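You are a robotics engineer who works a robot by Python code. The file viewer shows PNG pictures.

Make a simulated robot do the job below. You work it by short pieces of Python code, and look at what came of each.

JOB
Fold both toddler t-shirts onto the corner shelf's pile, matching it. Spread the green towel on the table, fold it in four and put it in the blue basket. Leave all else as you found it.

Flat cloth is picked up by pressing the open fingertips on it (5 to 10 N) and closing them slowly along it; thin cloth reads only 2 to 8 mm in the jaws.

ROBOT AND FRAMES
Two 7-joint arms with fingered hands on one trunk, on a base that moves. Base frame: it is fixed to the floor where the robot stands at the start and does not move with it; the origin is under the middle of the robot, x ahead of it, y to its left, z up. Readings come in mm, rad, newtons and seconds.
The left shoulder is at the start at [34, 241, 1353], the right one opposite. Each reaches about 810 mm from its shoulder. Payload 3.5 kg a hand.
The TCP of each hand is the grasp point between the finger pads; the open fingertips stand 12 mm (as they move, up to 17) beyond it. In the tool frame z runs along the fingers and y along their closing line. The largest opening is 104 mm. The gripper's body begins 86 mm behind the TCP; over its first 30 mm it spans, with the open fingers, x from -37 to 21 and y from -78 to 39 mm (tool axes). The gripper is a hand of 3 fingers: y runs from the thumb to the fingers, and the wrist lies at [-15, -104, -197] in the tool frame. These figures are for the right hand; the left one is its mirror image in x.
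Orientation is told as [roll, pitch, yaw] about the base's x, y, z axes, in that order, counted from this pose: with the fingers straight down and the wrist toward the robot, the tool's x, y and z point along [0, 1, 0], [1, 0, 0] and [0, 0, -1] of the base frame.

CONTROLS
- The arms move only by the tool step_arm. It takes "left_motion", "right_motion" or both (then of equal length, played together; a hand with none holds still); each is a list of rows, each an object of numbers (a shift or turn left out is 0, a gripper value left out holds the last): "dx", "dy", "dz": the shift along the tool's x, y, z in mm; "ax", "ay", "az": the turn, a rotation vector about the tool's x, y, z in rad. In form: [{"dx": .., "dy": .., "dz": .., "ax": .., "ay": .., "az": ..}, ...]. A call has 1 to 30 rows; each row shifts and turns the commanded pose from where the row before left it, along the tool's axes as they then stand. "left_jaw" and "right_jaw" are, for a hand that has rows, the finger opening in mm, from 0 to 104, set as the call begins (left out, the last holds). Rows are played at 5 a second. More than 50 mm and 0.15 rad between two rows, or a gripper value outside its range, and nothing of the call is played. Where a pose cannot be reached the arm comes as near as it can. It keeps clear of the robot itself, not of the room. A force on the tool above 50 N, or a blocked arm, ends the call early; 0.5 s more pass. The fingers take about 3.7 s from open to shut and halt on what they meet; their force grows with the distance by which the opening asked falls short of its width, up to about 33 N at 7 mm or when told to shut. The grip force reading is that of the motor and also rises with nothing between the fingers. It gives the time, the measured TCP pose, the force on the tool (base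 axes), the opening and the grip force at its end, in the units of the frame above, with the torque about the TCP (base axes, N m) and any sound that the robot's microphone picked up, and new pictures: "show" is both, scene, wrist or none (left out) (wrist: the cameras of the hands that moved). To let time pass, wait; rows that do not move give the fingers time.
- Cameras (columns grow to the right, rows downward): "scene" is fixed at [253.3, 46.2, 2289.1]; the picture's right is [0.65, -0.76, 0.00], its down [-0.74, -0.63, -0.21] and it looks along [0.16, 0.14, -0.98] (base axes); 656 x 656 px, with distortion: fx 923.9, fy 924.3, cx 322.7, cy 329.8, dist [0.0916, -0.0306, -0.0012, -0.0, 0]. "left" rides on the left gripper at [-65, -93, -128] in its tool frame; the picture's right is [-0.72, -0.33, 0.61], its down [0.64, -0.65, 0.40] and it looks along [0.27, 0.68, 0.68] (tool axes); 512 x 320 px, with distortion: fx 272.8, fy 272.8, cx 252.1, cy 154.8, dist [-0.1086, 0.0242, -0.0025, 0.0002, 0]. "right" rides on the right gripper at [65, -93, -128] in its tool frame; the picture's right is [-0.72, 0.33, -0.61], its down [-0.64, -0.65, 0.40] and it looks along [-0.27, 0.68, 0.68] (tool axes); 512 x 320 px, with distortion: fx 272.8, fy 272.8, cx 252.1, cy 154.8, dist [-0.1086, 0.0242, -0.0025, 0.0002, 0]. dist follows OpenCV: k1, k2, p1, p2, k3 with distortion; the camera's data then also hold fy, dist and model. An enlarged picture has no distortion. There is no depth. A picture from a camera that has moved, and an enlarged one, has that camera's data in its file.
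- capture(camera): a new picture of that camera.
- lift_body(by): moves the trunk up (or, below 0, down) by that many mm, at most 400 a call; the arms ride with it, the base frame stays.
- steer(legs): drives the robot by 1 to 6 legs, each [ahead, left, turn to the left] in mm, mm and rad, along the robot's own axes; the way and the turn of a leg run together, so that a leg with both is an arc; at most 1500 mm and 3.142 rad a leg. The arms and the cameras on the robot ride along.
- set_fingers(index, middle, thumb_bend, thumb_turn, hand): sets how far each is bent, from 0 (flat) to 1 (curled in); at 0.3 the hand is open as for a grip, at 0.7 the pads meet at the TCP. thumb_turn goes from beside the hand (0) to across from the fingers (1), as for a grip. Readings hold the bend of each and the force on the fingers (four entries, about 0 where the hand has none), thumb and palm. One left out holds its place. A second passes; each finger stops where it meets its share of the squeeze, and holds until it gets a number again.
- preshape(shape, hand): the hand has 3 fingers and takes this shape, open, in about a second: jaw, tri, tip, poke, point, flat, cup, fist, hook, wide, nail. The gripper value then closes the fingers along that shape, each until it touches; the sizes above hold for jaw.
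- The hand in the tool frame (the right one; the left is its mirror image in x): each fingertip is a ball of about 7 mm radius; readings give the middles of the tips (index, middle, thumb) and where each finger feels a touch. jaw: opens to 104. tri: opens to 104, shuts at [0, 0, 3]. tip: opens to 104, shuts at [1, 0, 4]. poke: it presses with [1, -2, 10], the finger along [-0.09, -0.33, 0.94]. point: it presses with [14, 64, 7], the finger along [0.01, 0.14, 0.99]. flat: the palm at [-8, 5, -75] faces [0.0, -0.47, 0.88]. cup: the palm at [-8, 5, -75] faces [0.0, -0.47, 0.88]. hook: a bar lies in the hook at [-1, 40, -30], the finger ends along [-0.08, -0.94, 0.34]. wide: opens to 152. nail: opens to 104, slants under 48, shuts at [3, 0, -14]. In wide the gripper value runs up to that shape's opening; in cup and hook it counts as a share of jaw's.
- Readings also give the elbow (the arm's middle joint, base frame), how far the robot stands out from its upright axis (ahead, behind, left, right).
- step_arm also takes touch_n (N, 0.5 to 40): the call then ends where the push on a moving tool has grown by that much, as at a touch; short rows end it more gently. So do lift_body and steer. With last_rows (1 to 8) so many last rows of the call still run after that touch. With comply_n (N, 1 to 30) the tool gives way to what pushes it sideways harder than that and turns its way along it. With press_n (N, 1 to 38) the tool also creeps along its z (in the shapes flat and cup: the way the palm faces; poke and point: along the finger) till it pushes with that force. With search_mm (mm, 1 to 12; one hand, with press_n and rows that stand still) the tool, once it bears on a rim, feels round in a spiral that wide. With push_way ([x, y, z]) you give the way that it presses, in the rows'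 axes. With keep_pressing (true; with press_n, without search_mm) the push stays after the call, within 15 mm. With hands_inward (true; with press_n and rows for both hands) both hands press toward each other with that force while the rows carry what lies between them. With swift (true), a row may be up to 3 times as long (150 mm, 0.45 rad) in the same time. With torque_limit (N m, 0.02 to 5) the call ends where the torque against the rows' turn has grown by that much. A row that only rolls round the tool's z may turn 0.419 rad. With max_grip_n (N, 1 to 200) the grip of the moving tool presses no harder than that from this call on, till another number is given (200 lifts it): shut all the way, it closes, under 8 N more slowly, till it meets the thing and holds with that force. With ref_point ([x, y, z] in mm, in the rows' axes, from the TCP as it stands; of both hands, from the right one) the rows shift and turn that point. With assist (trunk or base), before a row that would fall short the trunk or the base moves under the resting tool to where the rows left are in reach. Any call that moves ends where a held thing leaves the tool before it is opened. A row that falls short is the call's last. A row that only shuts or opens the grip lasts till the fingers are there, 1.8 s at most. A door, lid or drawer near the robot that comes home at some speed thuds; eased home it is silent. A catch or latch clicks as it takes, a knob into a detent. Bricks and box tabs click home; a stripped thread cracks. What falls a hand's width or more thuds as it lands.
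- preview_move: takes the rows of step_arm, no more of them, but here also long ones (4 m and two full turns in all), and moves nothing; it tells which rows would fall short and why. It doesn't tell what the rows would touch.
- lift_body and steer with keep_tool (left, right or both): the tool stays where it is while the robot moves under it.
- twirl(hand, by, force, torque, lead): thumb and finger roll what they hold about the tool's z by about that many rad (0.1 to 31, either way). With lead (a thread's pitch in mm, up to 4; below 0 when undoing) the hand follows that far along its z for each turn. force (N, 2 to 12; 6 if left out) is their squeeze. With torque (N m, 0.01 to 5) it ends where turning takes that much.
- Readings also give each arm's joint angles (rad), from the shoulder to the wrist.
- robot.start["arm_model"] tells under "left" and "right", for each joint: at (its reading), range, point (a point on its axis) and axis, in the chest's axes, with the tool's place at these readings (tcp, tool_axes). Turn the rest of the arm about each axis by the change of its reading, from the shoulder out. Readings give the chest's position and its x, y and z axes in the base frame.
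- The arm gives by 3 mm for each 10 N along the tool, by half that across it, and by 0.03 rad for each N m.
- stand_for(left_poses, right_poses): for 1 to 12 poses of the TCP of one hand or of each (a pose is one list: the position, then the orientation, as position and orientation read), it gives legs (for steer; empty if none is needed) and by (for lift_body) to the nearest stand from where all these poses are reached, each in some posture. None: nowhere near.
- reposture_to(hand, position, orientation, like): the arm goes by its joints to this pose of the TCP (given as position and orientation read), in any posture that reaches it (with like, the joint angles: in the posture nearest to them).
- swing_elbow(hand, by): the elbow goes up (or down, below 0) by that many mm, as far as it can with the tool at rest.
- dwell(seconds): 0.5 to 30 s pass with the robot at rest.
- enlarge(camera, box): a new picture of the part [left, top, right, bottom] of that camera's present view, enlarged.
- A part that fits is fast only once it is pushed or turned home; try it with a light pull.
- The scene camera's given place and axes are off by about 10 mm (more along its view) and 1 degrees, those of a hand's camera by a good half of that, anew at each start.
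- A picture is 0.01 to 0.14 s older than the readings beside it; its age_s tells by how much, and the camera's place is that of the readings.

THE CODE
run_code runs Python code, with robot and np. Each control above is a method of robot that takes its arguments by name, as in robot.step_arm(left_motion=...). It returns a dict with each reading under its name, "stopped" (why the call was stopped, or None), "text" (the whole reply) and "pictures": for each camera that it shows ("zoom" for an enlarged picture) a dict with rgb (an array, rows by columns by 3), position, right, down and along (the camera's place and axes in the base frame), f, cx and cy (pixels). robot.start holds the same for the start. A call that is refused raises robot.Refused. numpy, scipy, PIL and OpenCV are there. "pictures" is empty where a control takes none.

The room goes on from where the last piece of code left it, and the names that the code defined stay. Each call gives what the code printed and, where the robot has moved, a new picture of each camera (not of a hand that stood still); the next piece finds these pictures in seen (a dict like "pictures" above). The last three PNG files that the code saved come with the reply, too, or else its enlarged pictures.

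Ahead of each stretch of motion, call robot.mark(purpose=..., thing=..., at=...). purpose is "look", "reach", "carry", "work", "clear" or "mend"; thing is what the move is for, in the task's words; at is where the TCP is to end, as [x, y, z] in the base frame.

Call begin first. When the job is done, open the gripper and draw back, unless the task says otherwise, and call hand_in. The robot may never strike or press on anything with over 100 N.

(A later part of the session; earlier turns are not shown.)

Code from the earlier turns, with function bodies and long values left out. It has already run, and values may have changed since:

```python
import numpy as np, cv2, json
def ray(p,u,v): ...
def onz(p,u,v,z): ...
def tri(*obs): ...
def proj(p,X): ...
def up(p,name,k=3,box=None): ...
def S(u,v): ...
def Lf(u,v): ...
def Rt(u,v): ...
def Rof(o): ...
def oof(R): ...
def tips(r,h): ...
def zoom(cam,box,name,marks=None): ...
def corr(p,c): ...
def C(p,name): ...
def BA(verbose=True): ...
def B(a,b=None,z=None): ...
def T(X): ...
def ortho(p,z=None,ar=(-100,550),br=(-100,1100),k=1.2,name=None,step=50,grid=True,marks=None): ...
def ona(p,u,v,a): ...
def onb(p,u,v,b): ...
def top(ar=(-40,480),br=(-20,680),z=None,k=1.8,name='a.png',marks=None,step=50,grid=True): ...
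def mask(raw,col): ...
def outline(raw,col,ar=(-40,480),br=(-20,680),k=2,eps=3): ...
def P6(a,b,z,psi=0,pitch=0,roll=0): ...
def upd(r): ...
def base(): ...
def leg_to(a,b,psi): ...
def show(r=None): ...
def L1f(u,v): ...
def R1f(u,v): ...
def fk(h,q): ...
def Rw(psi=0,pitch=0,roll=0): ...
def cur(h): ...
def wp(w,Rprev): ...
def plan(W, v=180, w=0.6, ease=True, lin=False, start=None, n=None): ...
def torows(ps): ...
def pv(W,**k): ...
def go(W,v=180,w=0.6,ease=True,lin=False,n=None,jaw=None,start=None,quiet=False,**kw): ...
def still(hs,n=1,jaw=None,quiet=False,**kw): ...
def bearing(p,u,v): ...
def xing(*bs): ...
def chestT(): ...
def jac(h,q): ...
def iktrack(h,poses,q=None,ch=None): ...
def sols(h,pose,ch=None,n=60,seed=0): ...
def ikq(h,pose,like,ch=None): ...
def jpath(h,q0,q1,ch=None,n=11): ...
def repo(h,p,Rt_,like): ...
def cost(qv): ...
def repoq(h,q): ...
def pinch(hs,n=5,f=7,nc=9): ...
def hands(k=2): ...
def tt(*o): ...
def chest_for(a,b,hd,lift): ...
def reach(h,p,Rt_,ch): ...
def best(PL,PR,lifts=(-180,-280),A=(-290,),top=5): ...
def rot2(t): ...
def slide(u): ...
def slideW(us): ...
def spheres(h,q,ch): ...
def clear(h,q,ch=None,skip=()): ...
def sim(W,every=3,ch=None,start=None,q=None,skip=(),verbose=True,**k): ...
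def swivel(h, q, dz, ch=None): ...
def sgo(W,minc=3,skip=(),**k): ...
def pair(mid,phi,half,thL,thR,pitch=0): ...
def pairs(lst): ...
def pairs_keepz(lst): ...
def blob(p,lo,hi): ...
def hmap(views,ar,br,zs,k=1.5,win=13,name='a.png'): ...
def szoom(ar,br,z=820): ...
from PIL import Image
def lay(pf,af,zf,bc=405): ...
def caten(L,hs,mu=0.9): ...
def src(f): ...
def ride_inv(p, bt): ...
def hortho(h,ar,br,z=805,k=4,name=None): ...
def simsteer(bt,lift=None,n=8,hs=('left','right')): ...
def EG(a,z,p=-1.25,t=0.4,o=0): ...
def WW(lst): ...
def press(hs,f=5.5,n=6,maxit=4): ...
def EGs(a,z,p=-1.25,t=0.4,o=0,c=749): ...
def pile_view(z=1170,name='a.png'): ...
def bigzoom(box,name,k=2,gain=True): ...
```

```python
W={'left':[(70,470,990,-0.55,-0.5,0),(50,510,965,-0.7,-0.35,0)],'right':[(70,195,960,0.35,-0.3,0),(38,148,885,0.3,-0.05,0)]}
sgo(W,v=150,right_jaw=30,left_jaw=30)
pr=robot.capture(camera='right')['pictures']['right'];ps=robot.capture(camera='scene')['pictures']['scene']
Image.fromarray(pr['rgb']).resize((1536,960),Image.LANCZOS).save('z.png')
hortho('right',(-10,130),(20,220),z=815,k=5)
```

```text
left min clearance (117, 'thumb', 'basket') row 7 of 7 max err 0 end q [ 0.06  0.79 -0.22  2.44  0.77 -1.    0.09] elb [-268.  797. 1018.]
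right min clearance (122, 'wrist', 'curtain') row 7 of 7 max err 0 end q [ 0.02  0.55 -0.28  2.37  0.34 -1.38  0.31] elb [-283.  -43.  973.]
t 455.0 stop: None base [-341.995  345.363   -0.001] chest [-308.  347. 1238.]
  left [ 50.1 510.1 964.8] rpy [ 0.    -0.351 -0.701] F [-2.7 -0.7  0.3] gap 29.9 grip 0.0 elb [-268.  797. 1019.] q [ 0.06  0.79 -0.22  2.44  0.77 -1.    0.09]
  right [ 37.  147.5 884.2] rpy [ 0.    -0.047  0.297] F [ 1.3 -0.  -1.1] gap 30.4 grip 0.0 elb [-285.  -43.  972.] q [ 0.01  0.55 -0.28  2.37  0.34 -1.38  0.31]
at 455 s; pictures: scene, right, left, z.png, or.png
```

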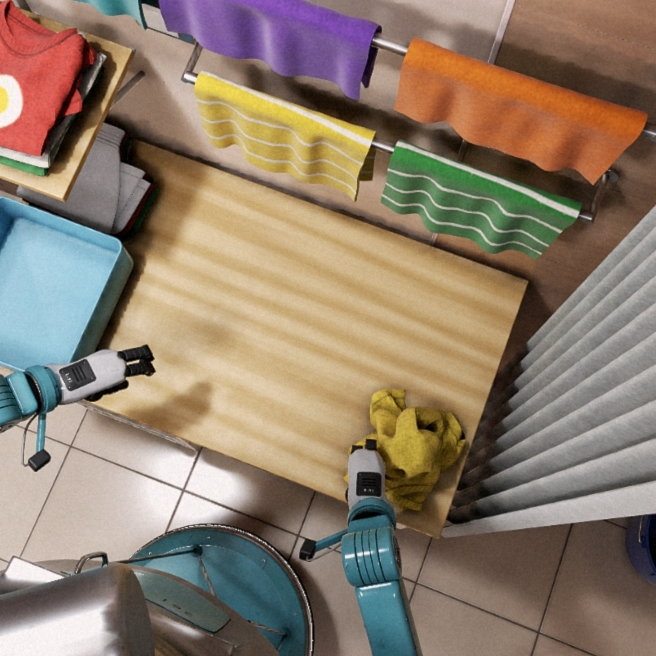

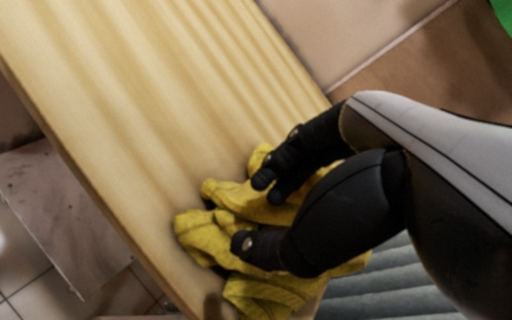

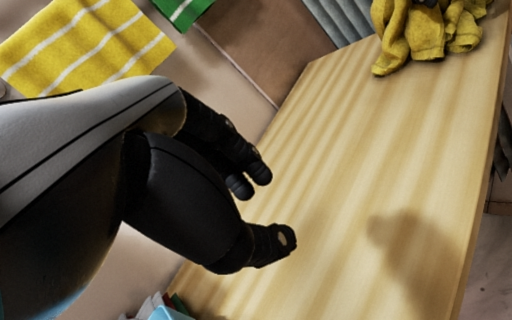

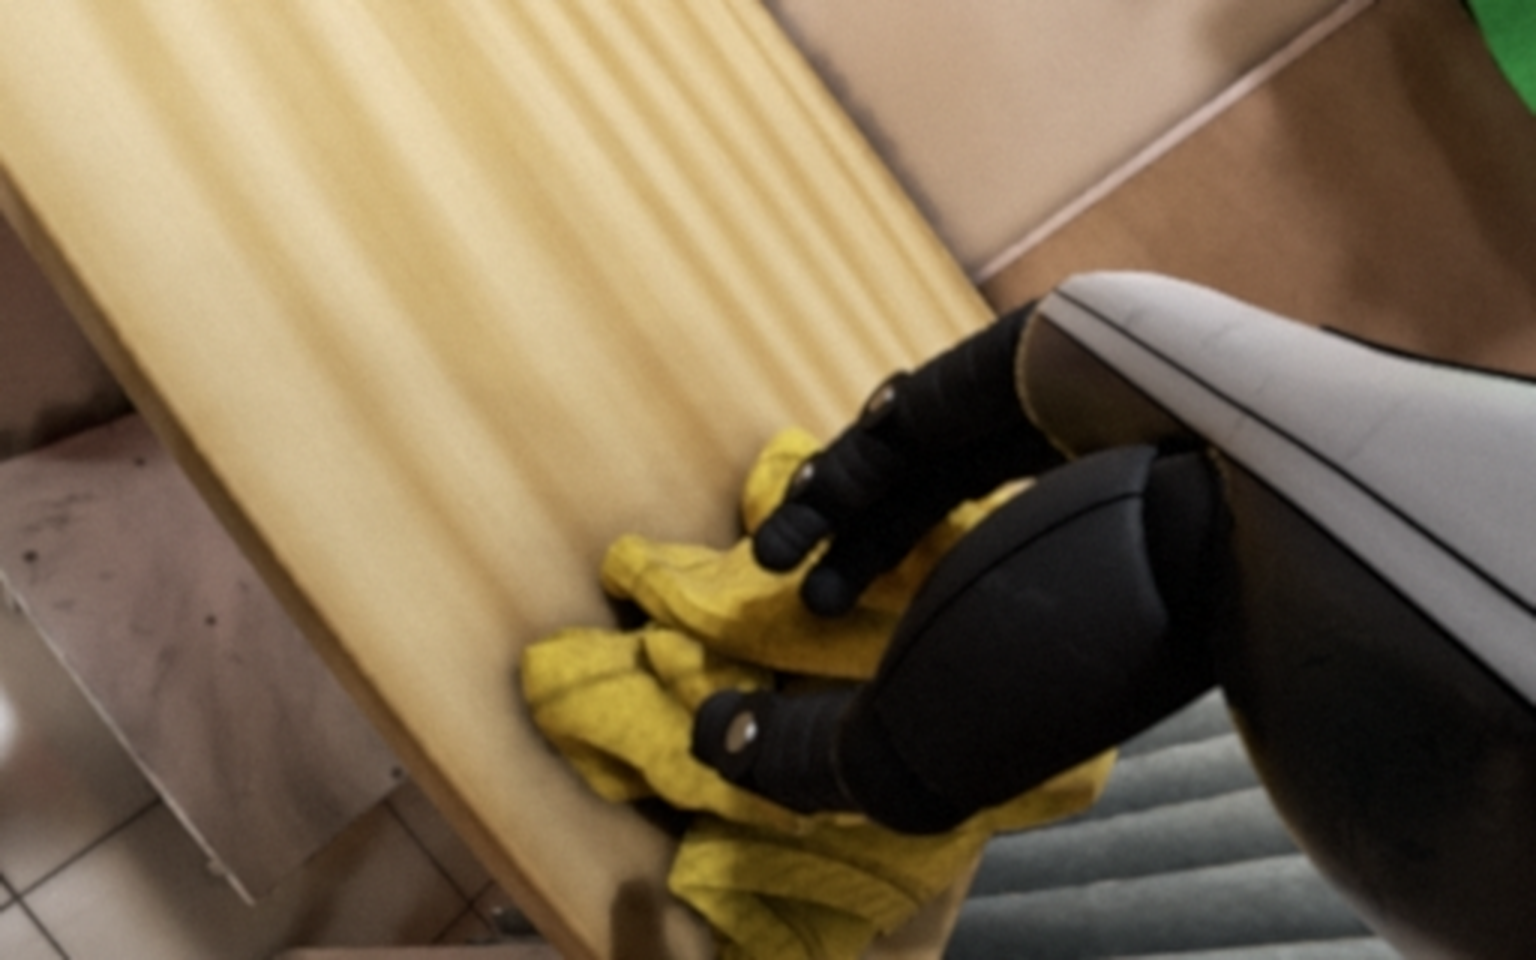

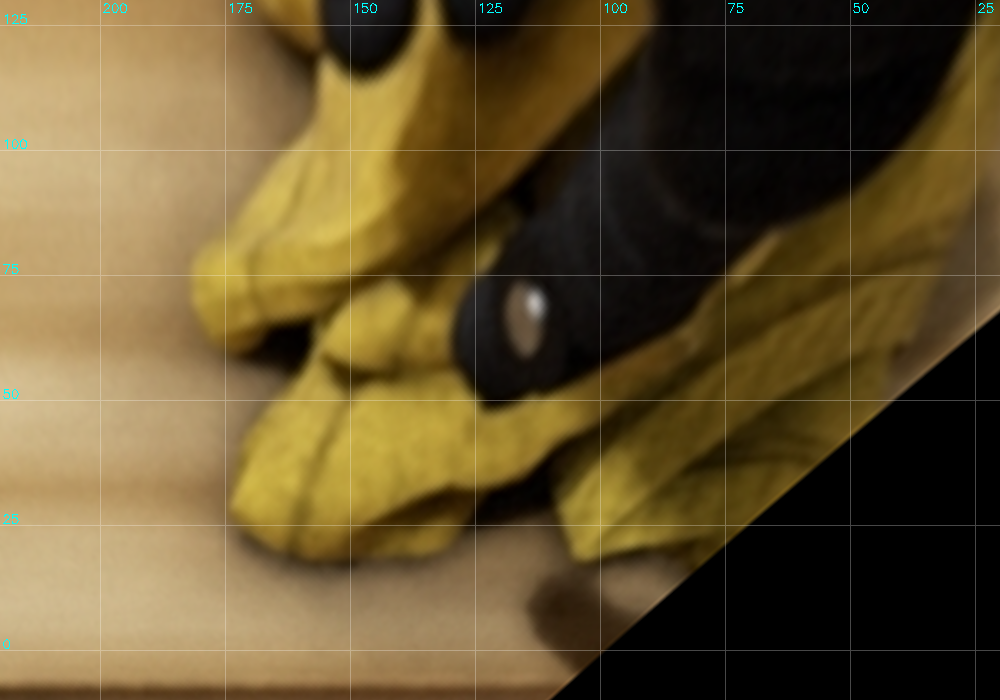

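```python
sgo({'right':[(34,149,826,0.3,0,0)]},v=90,quiet=True)
pinch(['right'],f=6)
robot.mark(purpose='work',thing='yellow t-shirt (shake out by a sleeve)',at=list(B(200,330,1330)))
sgo({'right':[(45,160,880,0.3,-0.05,0),(90,200,1010,0.3,-0.3,0)]},v=130)
zoom('scene',[280,330,500,550],'z.png');hands()
```

```text
right min clearance (92, 'hand', 'table') row 5 of 5 max err 0 end q [-0.04  0.52 -0.33  2.22  0.28 -1.24  0.28] elb [-298.  -35.  968.]
pressed [(812.6, 6.2)]
t 463.3 stop: None base [-342.089  345.396   -0.001] chest [-308.  347. 1238.]
  left [ 50.  510.6 964.9] rpy [-0.    -0.351 -0.7  ] F [-2.5 -0.1 -0.3] gap 29.9 grip 0.1 elb [-269.  798. 1019.] q [ 0.06  0.79 -0.22  2.44  0.77 -1.    0.09]
  right [ 35.7 150.6 811.7] rpy [-0.002 -0.01   0.301] F [ 1.8 -0.2  5.8] gap 0.0 grip 32.8 elb [-302.  -32.  967.] q [-0.05  0.51 -0.34  2.17  0.26 -1.18  0.27]
right [[6.8, 0.6, 4.6], [-11.6, 11.0, 2.2], [-4.4, -1.5, 2.0]]
right min clearance (78, 'hand', 'table') row 0 of 10 max err 0 end q [ 0.34  0.39 -0.35  2.48  0.27 -1.59  0.36] elb [-195.    0.  968.]
t 465.8 stop: None base [-341.995  345.363   -0.001] chest [-308.  347. 1238.]
  left [ 50.1 510.4 965. ] rpy [-0.    -0.351 -0.7  ] F [-2.2 -0.4  0. ] gap 29.9 grip 0.1 elb [-269.  798. 1019.] q [ 0.06  0.79 -0.22  2.44  0.77 -1.    0.09]
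  right [  89.9  199.7 1006.2] rpy [ 0.002 -0.29   0.302] F [ 0.2  0.3 -1.2] gap 0.0 grip 32.7 elb [-196.   -1.  968.] q [ 0.34  0.4  -0.35  2.47  0.28 -1.58  0.36]
at 466 s; pictures: scene, right, z.png, h.png
```

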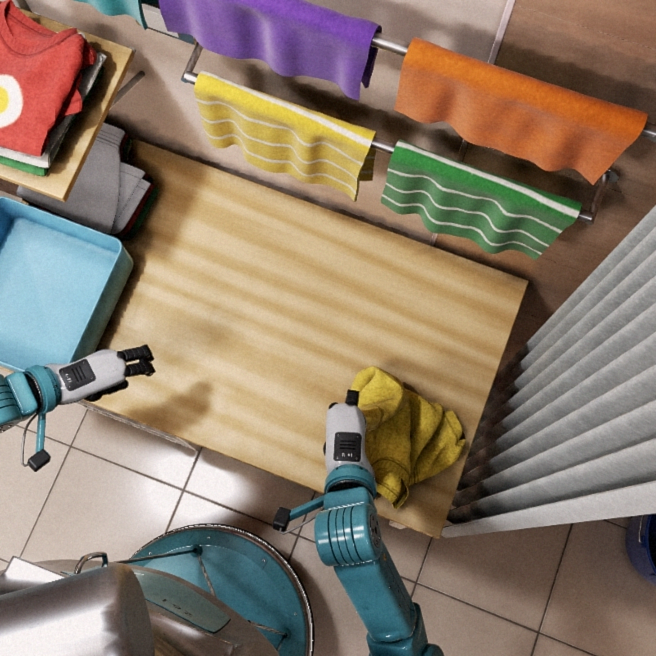

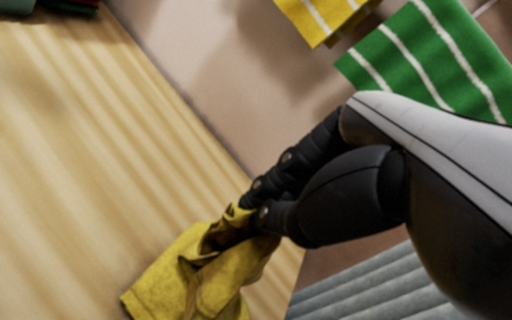

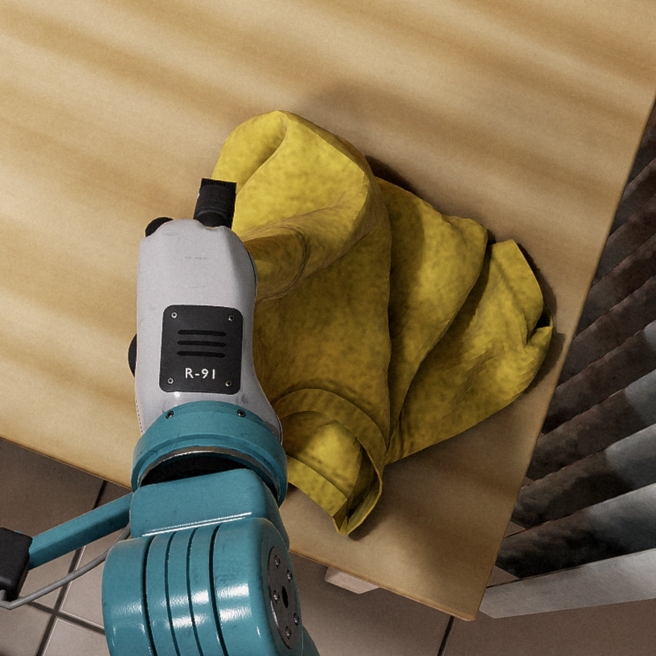

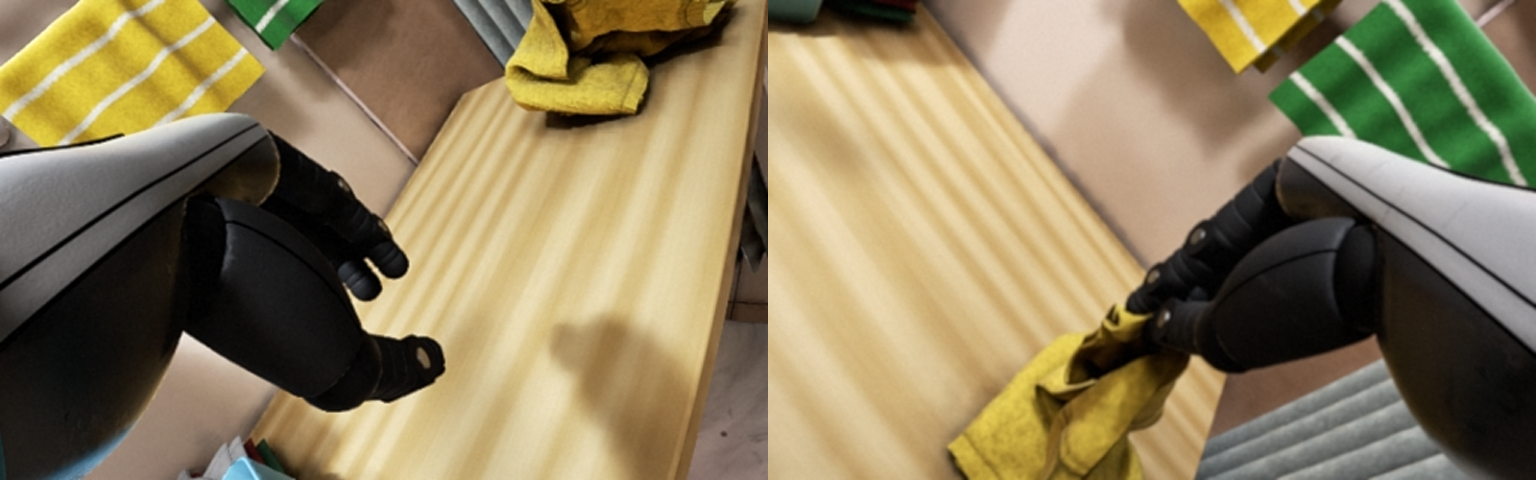

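```python
W={'left':[(45,600,1000,-0.7,-0.35,0),(40,690,1030,-0.75,-0.35,0)],'right':[(130,320,1210,0.3,-0.7,0),(140,500,1360,0.3,-0.95,0)]}
sgo(W,v=200)
ps=robot.capture(camera='scene')['pictures']['scene']
zoom('scene',[30,200,300,470],'z.png');hands()
```

```text
left min clearance (113, 'thumb', 'basket') row 2 of 13 max err 0 end q [-0.43  1.04  0.66  2.19  1.72 -1.   -0.57] elb [-338.  856. 1105.]
right min clearance (110, 'elbow', 'curtain') row 5 of 13 max err 0 end q [ 1.4  -0.39 -0.83  1.76 -0.26 -1.62  0.7 ] elb [ -22.  240. 1181.]
t 470.2 stop: None base [-342.089  345.396   -0.001] chest [-308.  347. 1239.]
  left [  39.6  690.  1029.5] rpy [ 0.002 -0.349 -0.75 ] F [-3.  -0.   0.1] gap 30.0 grip 0.1 elb [-337.  854. 1102.] q [-0.41  1.02  0.65  2.18  1.7  -1.01 -0.57]
  right [ 140.   499.5 1360.5] rpy [ 0.002 -0.949  0.294] F [ 0.4  0.3 -0.4] gap 0.0 grip 33.0 elb [   2.  164. 1302.] q [ 1.86 -0.1  -1.2   1.76  0.21 -1.63  1.27]
at 471 s; pictures: scene, right, left, z.png, h.png
```

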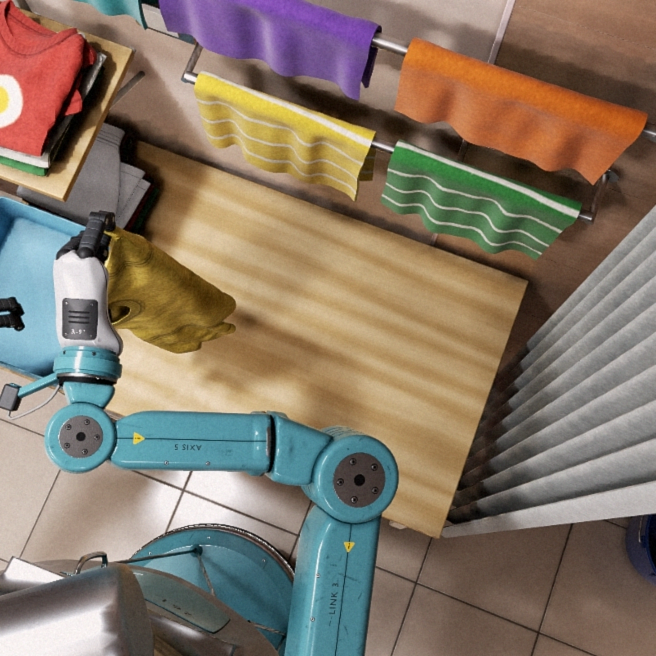

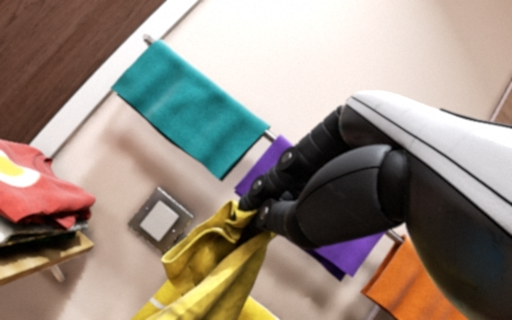

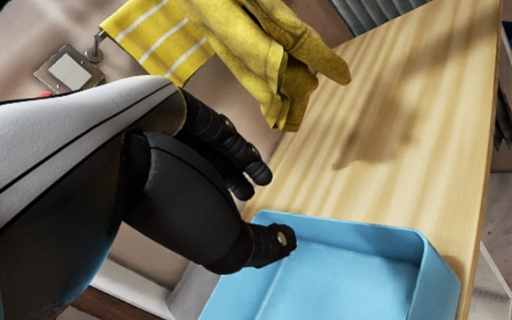

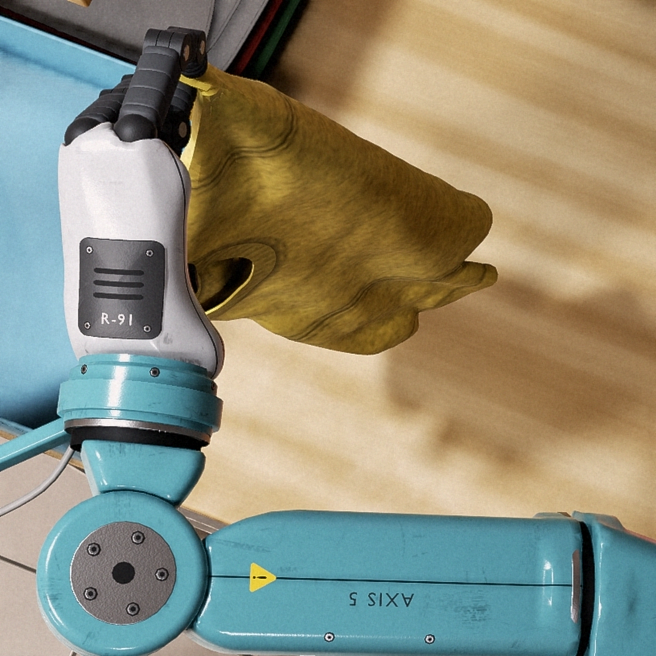

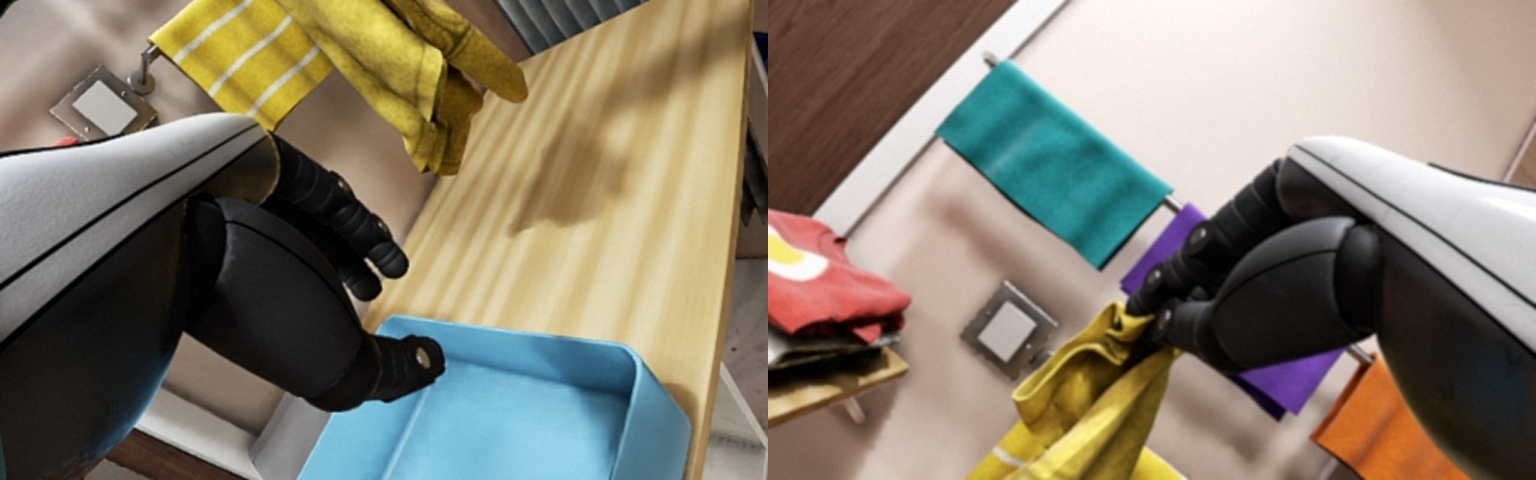

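```python
pl=robot.capture(camera='left')['pictures']['left']
for sp in [(233,300),(234,327),(198,345),(186,352)]:
    print(sp,tt((pl,'left',348,64),(ps,'scene',*sp)),tt((pl,'left',295,128),(ps,'scene',*sp)))
L_=470
pts=[(565-d,803+h) for d,h in caten(L_,[450,400,320,220,120,45,18],mu=0.7)]
print(np.round(pts))
W={'right':[(150,560,1300,0.3,-0.9,0)]+[(150,b,z,0.3,p,0) for (b,z),p in zip(pts,[-0.85,-0.75,-0.6,-0.45,-0.3,-0.2,-0.15])]}
sim(W,every=4);pv(W);
```

```text
(233, 300) (array([183., 405., 943.]), [34.0, 34.0]) (array([243., 451., 891.]), [25.2, 25.2])
(234, 327) (array([164., 398., 938.]), [13.7, 13.7]) (array([217., 447., 895.]), [45.2, 45.2])
(198, 345) (array([124., 439., 960.]), [4.1, 4.1]) (array([166., 483., 926.]), [46.8, 46.8])
(186, 352) (array([110., 452., 967.]), [0.3, 0.3]) (array([149., 495., 936.]), [48.0, 48.0])
[[ 514. 1253.]
 [ 424. 1203.]
 [ 315. 1123.]
 [ 212. 1023.]
 [ 139.  923.]
 [ 104.  848.]
 [  97.  821.]]
right min clearance (-2, 'elbow', 'curtain') row 11 of 23 max err 0 end q [ 1.09  1.03 -1.65  1.83  0.25 -0.6   1.22] elb [-139. -137. 1135.]
   0 [ 140.  499. 1360.] elb [   2.  164. 1302.] q [ 1.86 -0.11 -1.2   1.76  0.21 -1.63  1.27] err 0 0.0 (148, 'elbow', 'curtain')
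   4 [ 150.  541. 1273.] elb [   1.  194. 1262.] q [ 1.74 -0.2  -1.35  1.66  0.13 -1.59  1.37] err 0 0.0 (177, 'elbow', 'curtain')
   8 [ 150.  418. 1199.] elb [  12.   74. 1217.] q [ 1.59  0.2  -1.37  2.1   0.2  -1.63  1.38] err 0 0.0 (58, 'elbow', 'curtain')
   12 [ 150.  306. 1116.] elb [ -31.  -43. 1181.] q [ 1.44  0.61 -1.39  2.32  0.25 -1.45  1.36] err 0 0.0 (5, 'elbow', 'curtain')
   16 [ 150.  207. 1017.] elb [-106. -125. 1164.] q [ 1.28  0.96 -1.47  2.31  0.22 -1.1   1.32] err 0 0.0 (46, 'fore', 'curtain')
   20 [150. 128. 903.] elb [-146. -148. 1154.] q [ 1.15  1.09 -1.57  2.08  0.21 -0.76  1.27] err 0 0.0 (43, 'fore', 'curtain')
   23 [150.  97. 821.] elb [-139. -137. 1135.] q [ 1.09  1.03 -1.65  1.83  0.25 -0.6   1.22] err 0 0.0 (21, 'fore', 'curtain')
23 rows: every row is in reach
right fingertips at the last pose, as now bent (base frame): [[485.0, 83.0, 818.0], [504.0, 75.0, 820.0], [490.0, 73.0, 819.0]]
at 474 s; pictures: scene
```

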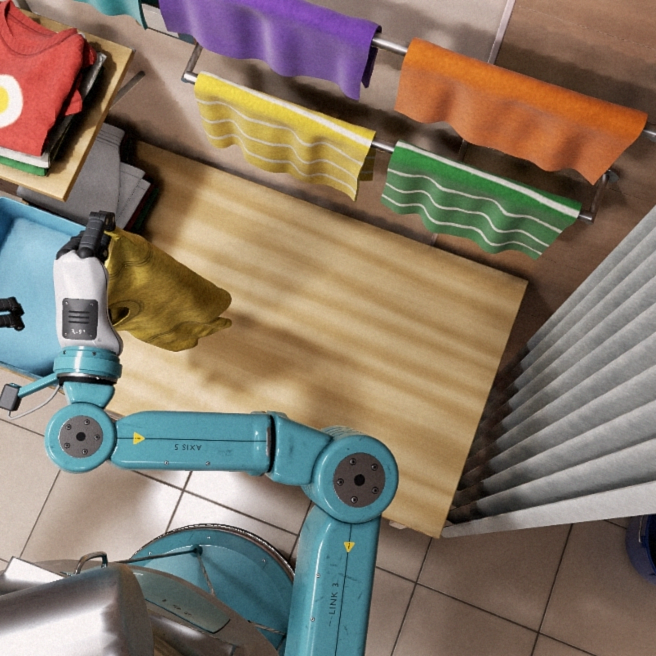

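```python
def mk(a,ps_,L_=440,b0=575):
    pts=[(b0-d,803+h) for d,h in caten(L_,[420,370,300,210,120,45,18],mu=0.6)]
    return {'right':[(a+15,b0-10,1290,0.3,-0.9,0)]+[(a,b,z,s,p,0) for (b,z),p,s in zip(pts,[-0.85,-0.75,-0.6,-0.45,-0.3,-0.2,-0.15],np.linspace(0.3,ps_,7))]}
for a,ps_ in [(115,0.3),(115,-0.2),(100,-0.2)]:
    W=mk(a,ps_); sim(W,every=50)
print(np.round(W['right'],1))
```

```text
right min clearance (0, 'elbow', 'curtain') row 12 of 22 max err 0 end q [ 1.13  0.99 -1.77  1.98  0.1  -0.76  1.41] elb [-129. -130. 1134.]
   0 [ 140.  499. 1360.] elb [   2.  164. 1302.] q [ 1.86 -0.11 -1.2   1.76  0.21 -1.63  1.27] err 0 0.0 (148, 'elbow', 'curtain')
   22 [115. 137. 821.] elb [-129. -130. 1134.] q [ 1.13  0.99 -1.77  1.98  0.1  -0.76  1.41] err 0 0.0 (56, 'fore', 'curtain')
right min clearance (6, 'elbow', 'curtain') row 13 of 22 max err 0 end q [ 1.05  0.82 -1.69  2.    0.09 -1.31  1.76] elb [-107.  -96. 1103.]
   0 [ 140.  499. 1360.] elb [   2.  164. 1302.] q [ 1.86 -0.11 -1.2   1.76  0.21 -1.63  1.27] err 0 0.0 (148, 'elbow', 'curtain')
   22 [115. 137. 821.] elb [-107.  -96. 1103.] q [ 1.05  0.82 -1.69  2.    0.09 -1.31  1.76] err 0 0.0 (54, 'fore', 'curtain')
right min clearance (6, 'elbow', 'curtain') row 14 of 22 max err 0 end q [ 1.06  0.84 -1.73  2.05  0.07 -1.34  1.79] elb [-110.  -99. 1104.]
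   0 [ 140.  499. 1360.] elb [   2.  164. 1302.] q [ 1.86 -0.11 -1.2   1.76  0.21 -1.63  1.27] err 0 0.0 (148, 'elbow', 'curtain')
   22 [100. 137. 821.] elb [-110.  -99. 1104.] q [ 1.06  0.84 -1.73  2.05  0.07 -1.34  1.79] err 0 0.0 (60, 'fore', 'curtain')
[[ 115.   565.  1290.     0.3   -0.9    0. ]
 [ 100.   526.8 1223.     0.3   -0.8    0. ]
 [ 100.   440.4 1173.     0.2   -0.8    0. ]
 [ 100.   346.2 1103.     0.1   -0.6    0. ]
 [ 100.   251.9 1013.     0.    -0.4    0. ]
 [ 100.   182.6  923.    -0.    -0.3    0. ]
 [ 100.   145.2  848.    -0.1   -0.2    0. ]
 [ 100.   137.4  821.    -0.2   -0.2    0. ]]
at 474 s; pictures: none, as the robot has not moved
```

```python
upd(robot.steer(legs=[leg_to(-405,385,0)]));show()
W=mk(125,0.2)
robot.mark(purpose='work',thing='yellow t-shirt (lay out the shoulder line)',at=list(B(125,137,821)))
sgo(W,v=170)
raw=top((-30,380),(60,640),z=810,k=2,name='a.png')
hands()
```

```text
t 475.4 stop: None base [-408.075  388.958   -0.002] chest [-371.  387. 1239.]
  left [ -23.3  730.  1029.6] rpy [ 0.002 -0.349 -0.748] F [-3.3  0.4 -1. ] gap 30.0 grip 0.0 elb [-401.  894. 1102.] q [-0.41  1.02  0.65  2.19  1.7  -1.01 -0.56]
  right [  76.9  539.8 1360.4] rpy [ 0.002 -0.95   0.297] F [ 0.8  0.1 -0.5] gap 0.0 grip 33.0 elb [ -61.  204. 1301.] q [ 1.86 -0.1  -1.2   1.76  0.21 -1.63  1.27]
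right min clearance (73, 'elbow', 'curtain') row 12 of 24 max err 0 end q [ 1.13  0.93 -1.64  1.71  0.29 -0.65  1.26] elb [-178.  -79. 1130.]
t 480.8 stop: None base [-408.169  388.991   -0.002] chest [-371.  387. 1239.]
  left [ -23.3  730.1 1029.5] rpy [ 0.002 -0.349 -0.748] F [-2.4 -0.1 -0.8] gap 30.0 grip 0.1 elb [-401.  894. 1103.] q [-0.41  1.02  0.65  2.19  1.7  -1.01 -0.56]
  right [125.  137.9 821. ] rpy [ 0.002 -0.152  0.203] F [ 0.5  0.2 -0.7] gap 0.0 grip 33.1 elb [-159.  -74. 1158.] q [ 1.33  0.9  -1.92  1.71  0.22 -0.61  1.48]
at 481 s; pictures: scene, right, left, a.png, h.png
```

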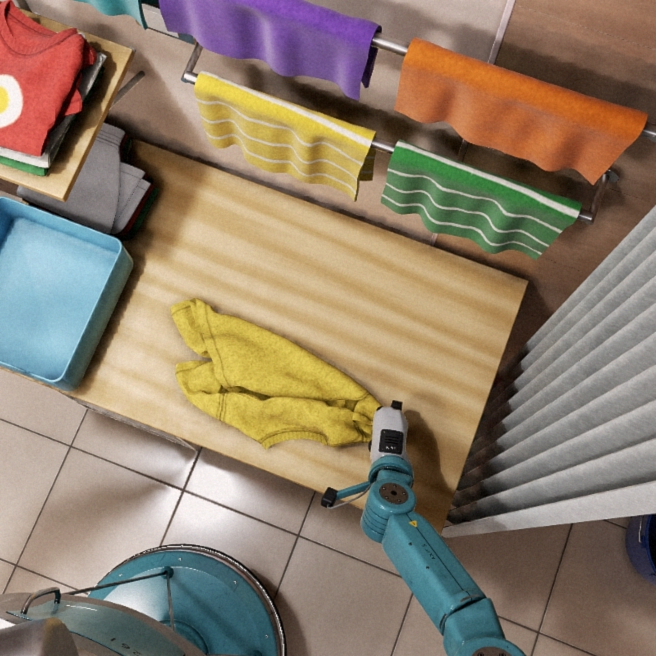

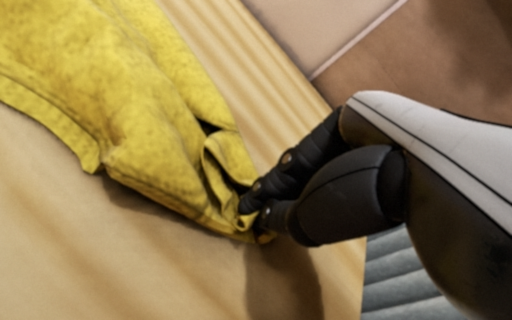

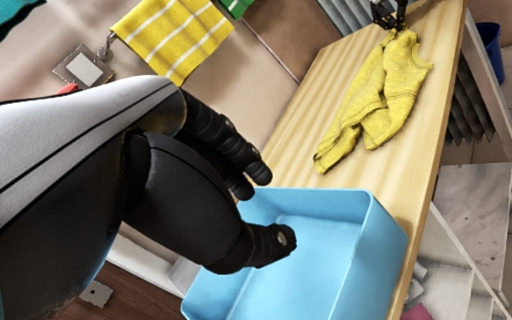

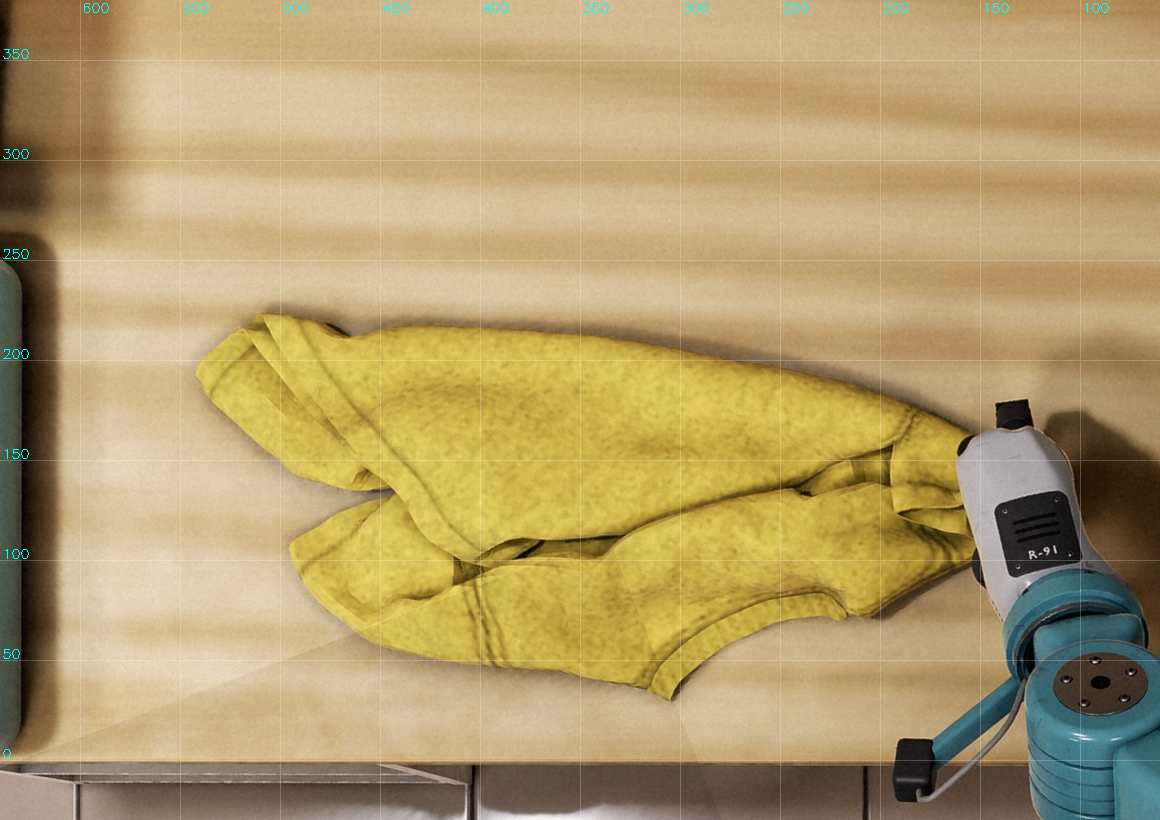

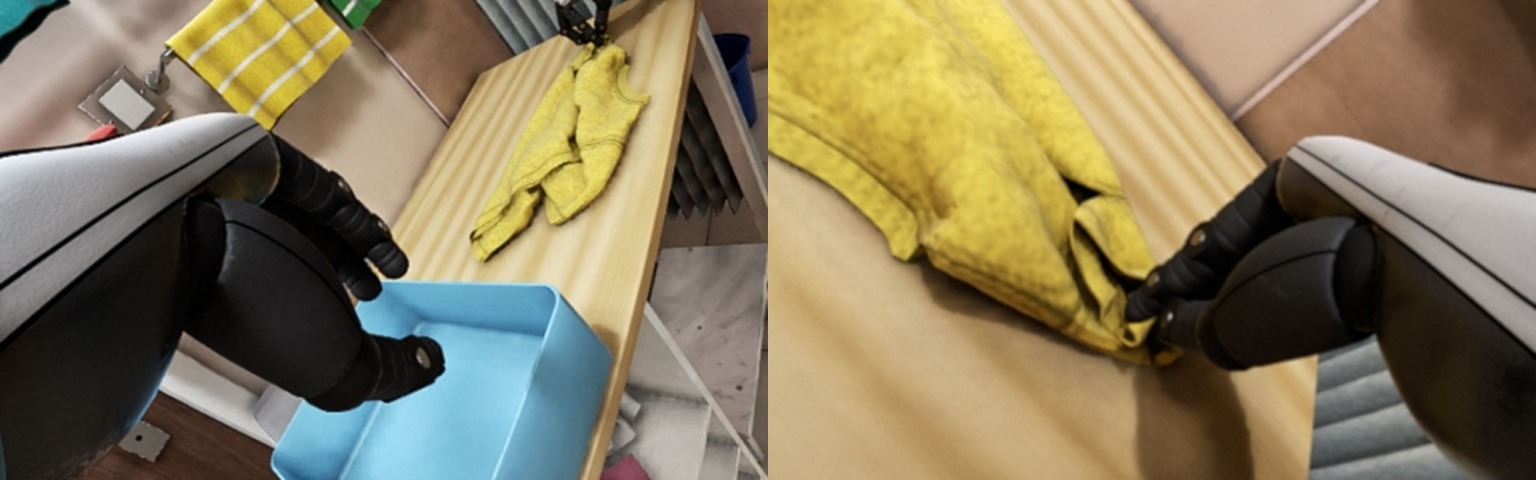

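```python
robot.mark(purpose='reach',thing='yellow t-shirt (shoulder tips)',at=list(B(88,275,830)))
still(['right'],n=3,jaw=30,quiet=True)
W={'left':[(10,600,1000,-0.55,-0.25,0),(55,440,900,-0.3,-0.08,0),(62,392,862,-0.2,0,0)],'right':[(122,130,850,0.2,-0.1,0),(112,140,872,0.0,-0.05,0),(110,160,868,-0.2,0,0)]}
sgo(W,v=200)
raw=top((-30,280),(60,560),z=810,k=2.4,name='a.png')
hortho('right',(30,200),(90,280),z=812,k=4.5)
hortho('left',(0,170),(300,500),z=808,k=4.5)
```

```text
left min clearance (111, 'fore', 'basket') row 11 of 12 max err 0 end q [ 0.62  0.16 -0.93  1.77  0.07 -1.48  0.77] elb [-187.  652.  984.]
right min clearance (69, 'fore', 'curtain') row 12 of 12 max err 0 end q [ 1.48  0.8  -1.91  1.85  0.58 -1.11  1.65] elb [-127.  -51. 1184.]
t 485.2 stop: None base [-408.169  388.991   -0.002] chest [-371.  387. 1239.]
  left [ 61.9 392.3 861.6] rpy [-0.002 -0.002 -0.2  ] F [0.3 1.4 0.1] gap 30.0 grip 0.1 elb [-194.  646.  978.] q [ 0.59  0.13 -0.89  1.77  0.04 -1.48  0.73]
  right [110.2 159.9 867.7] rpy [ 0.     0.005 -0.2  ] F [ 0.3 -0.2 -1.6] gap 31.0 grip 0.0 elb [-125.  -50. 1188.] q [ 1.5   0.79 -1.94  1.85  0.59 -1.09  1.66]
at 485 s; pictures: scene, right, left, a.png, or.png, ol.png
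```

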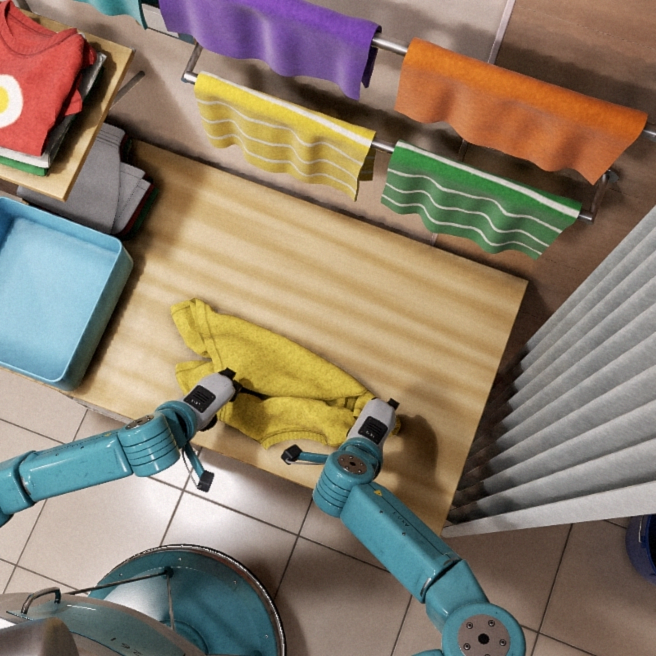

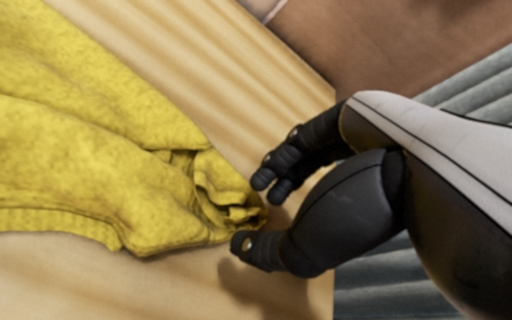

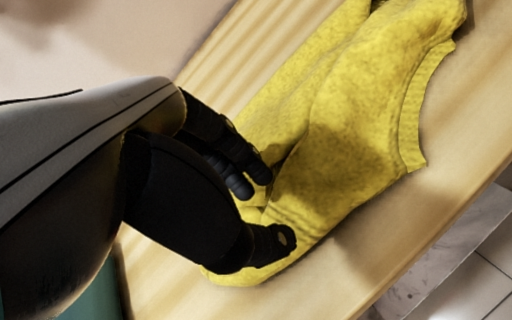

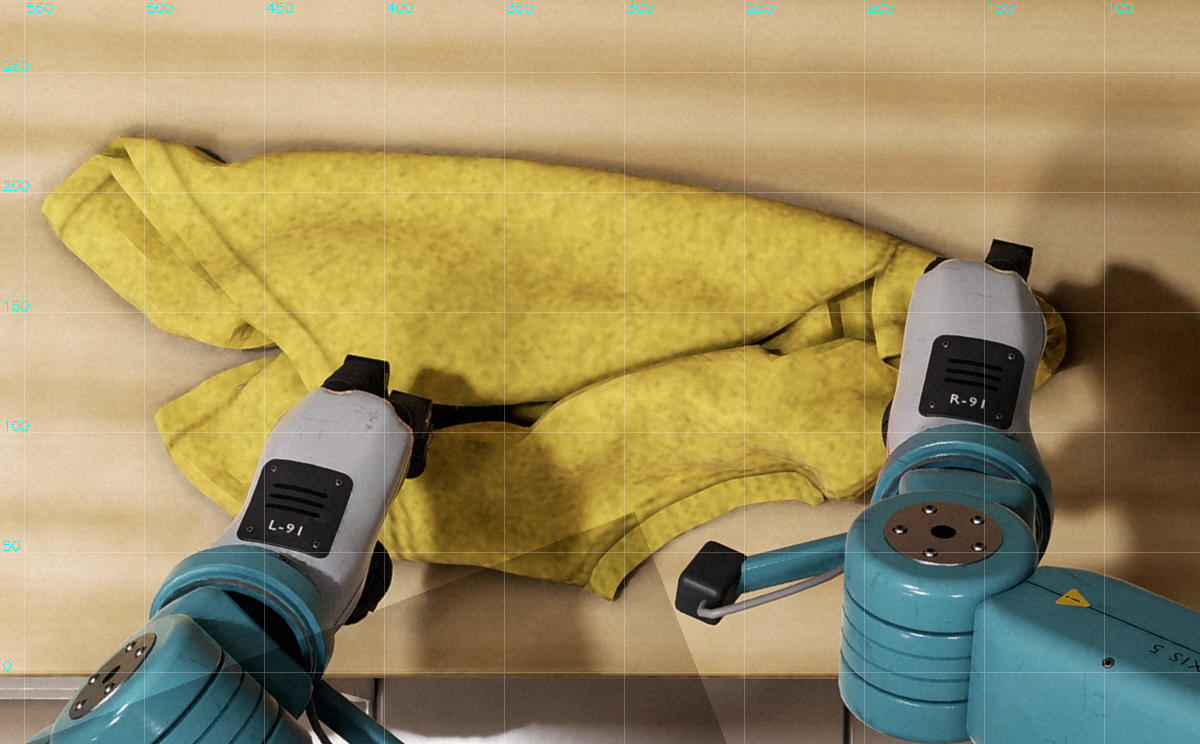

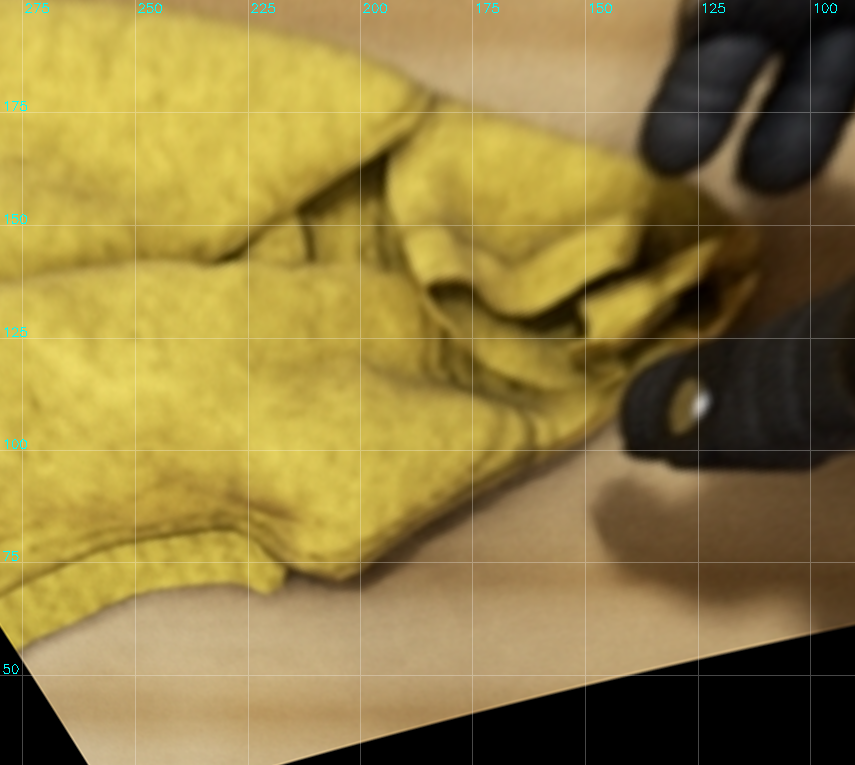

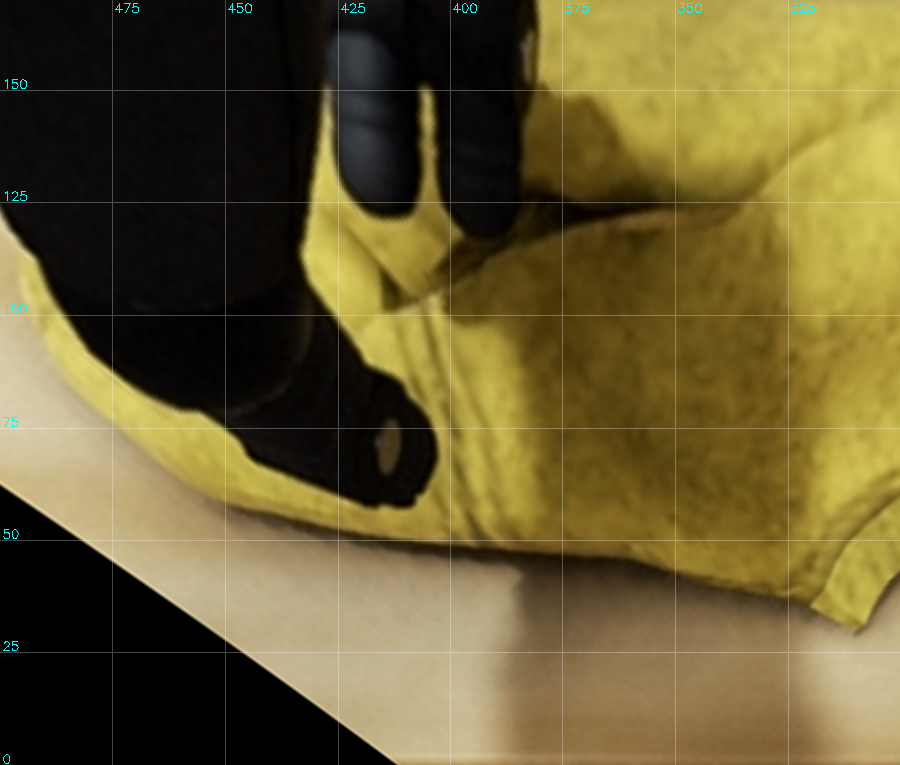

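```python
sgo({'left':[(60,394,845,-0.05,0,0),(57,395,822,0.0,0,0)],'right':[(96,174,850,0.35,0,0),(94,176,823,0.5,0,0)]},v=90,quiet=True,left_jaw=26,right_jaw=26)
pinch(['left','right'])
robot.mark(purpose='work',thing='yellow t-shirt (spread by shoulders)',at=list(B(280,400,1190)))
sgo({'left':[(62,398,870,-0.05,-0.05,0),(100,430,960,-0.15,-0.3,0)],'right':[(92,181,870,0.45,-0.05,0),(104,222,960,0.3,-0.3,0)]},v=130)
zoom('scene',[150,260,450,560],'z.png');hands()
```

```text
left min clearance (88, 'hand', 'table') row 8 of 8 max err 0 end q [ 0.52  0.08 -0.91  1.67 -0.13 -1.46  0.92] elb [-213.  630.  967.]
right min clearance (64, 'fore', 'curtain') row 8 of 8 max err 0 end q [ 1.53  0.83 -2.13  1.72  0.62 -0.46  1.08] elb [-133.  -59. 1190.]
pressed [(814.1, 4.8), (811.7, 6.9)]
t 492.2 stop: None base [-408.169  388.991   -0.002] chest [-371.  387. 1239.]
  left [ 57.9 393.7 813.2] rpy [-0.    -0.004 -0.001] F [-0.2 -0.5  6.9] gap 0.0 grip 33.5 elb [-216.  628.  966.] q [ 0.51  0.08 -0.91  1.64 -0.14 -1.43  0.92]
  right [ 96.5 176.5 811.8] rpy [-0.005 -0.007  0.498] F [2.5 0.1 7.3] gap 0.6 grip 33.0 elb [-132.  -55. 1180.] q [ 1.48  0.81 -2.1   1.69  0.58 -0.45  1.09]
left [[-6.2, 1.5, 3.7], [11.4, 3.7, 3.8], [2.2, -7.3, 4.2]]
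right [[6.5, 12.3, 3.2], [-9.9, 6.4, 3.1], [2.2, 0.1, 2.2]]
left min clearance (79, 'hand', 'table') row 0 of 8 max err 0 end q [ 0.62  0.24 -0.83  2.02 -0.07 -1.47  0.75] elb [-186.  679.  989.]
right min clearance (65, 'fore', 'curtain') row 0 of 8 max err 0 end q [ 1.55  0.94 -1.86  2.13  0.3  -0.9   1.44] elb [-154.  -81. 1204.]
t 494.4 stop: None base [-408.169  388.991   -0.002] chest [-371.  387. 1239.]
  left [100.3 430.6 955.9] rpy [ 0.002 -0.295 -0.151] F [-2.6 -0.1 -0.9] gap 0.0 grip 33.9 elb [-189.  678.  986.] q [ 0.61  0.24 -0.82  2.02 -0.08 -1.46  0.74]
  right [102.9 221.2 955.5] rpy [ 0.    -0.295  0.297] F [ 0.1 -0.  -1.2] gap 0.4 grip 32.9 elb [-154.  -81. 1200.] q [ 1.53  0.94 -1.85  2.13  0.29 -0.91  1.44]
at 495 s; pictures: scene, right, left, z.png, h.png
```

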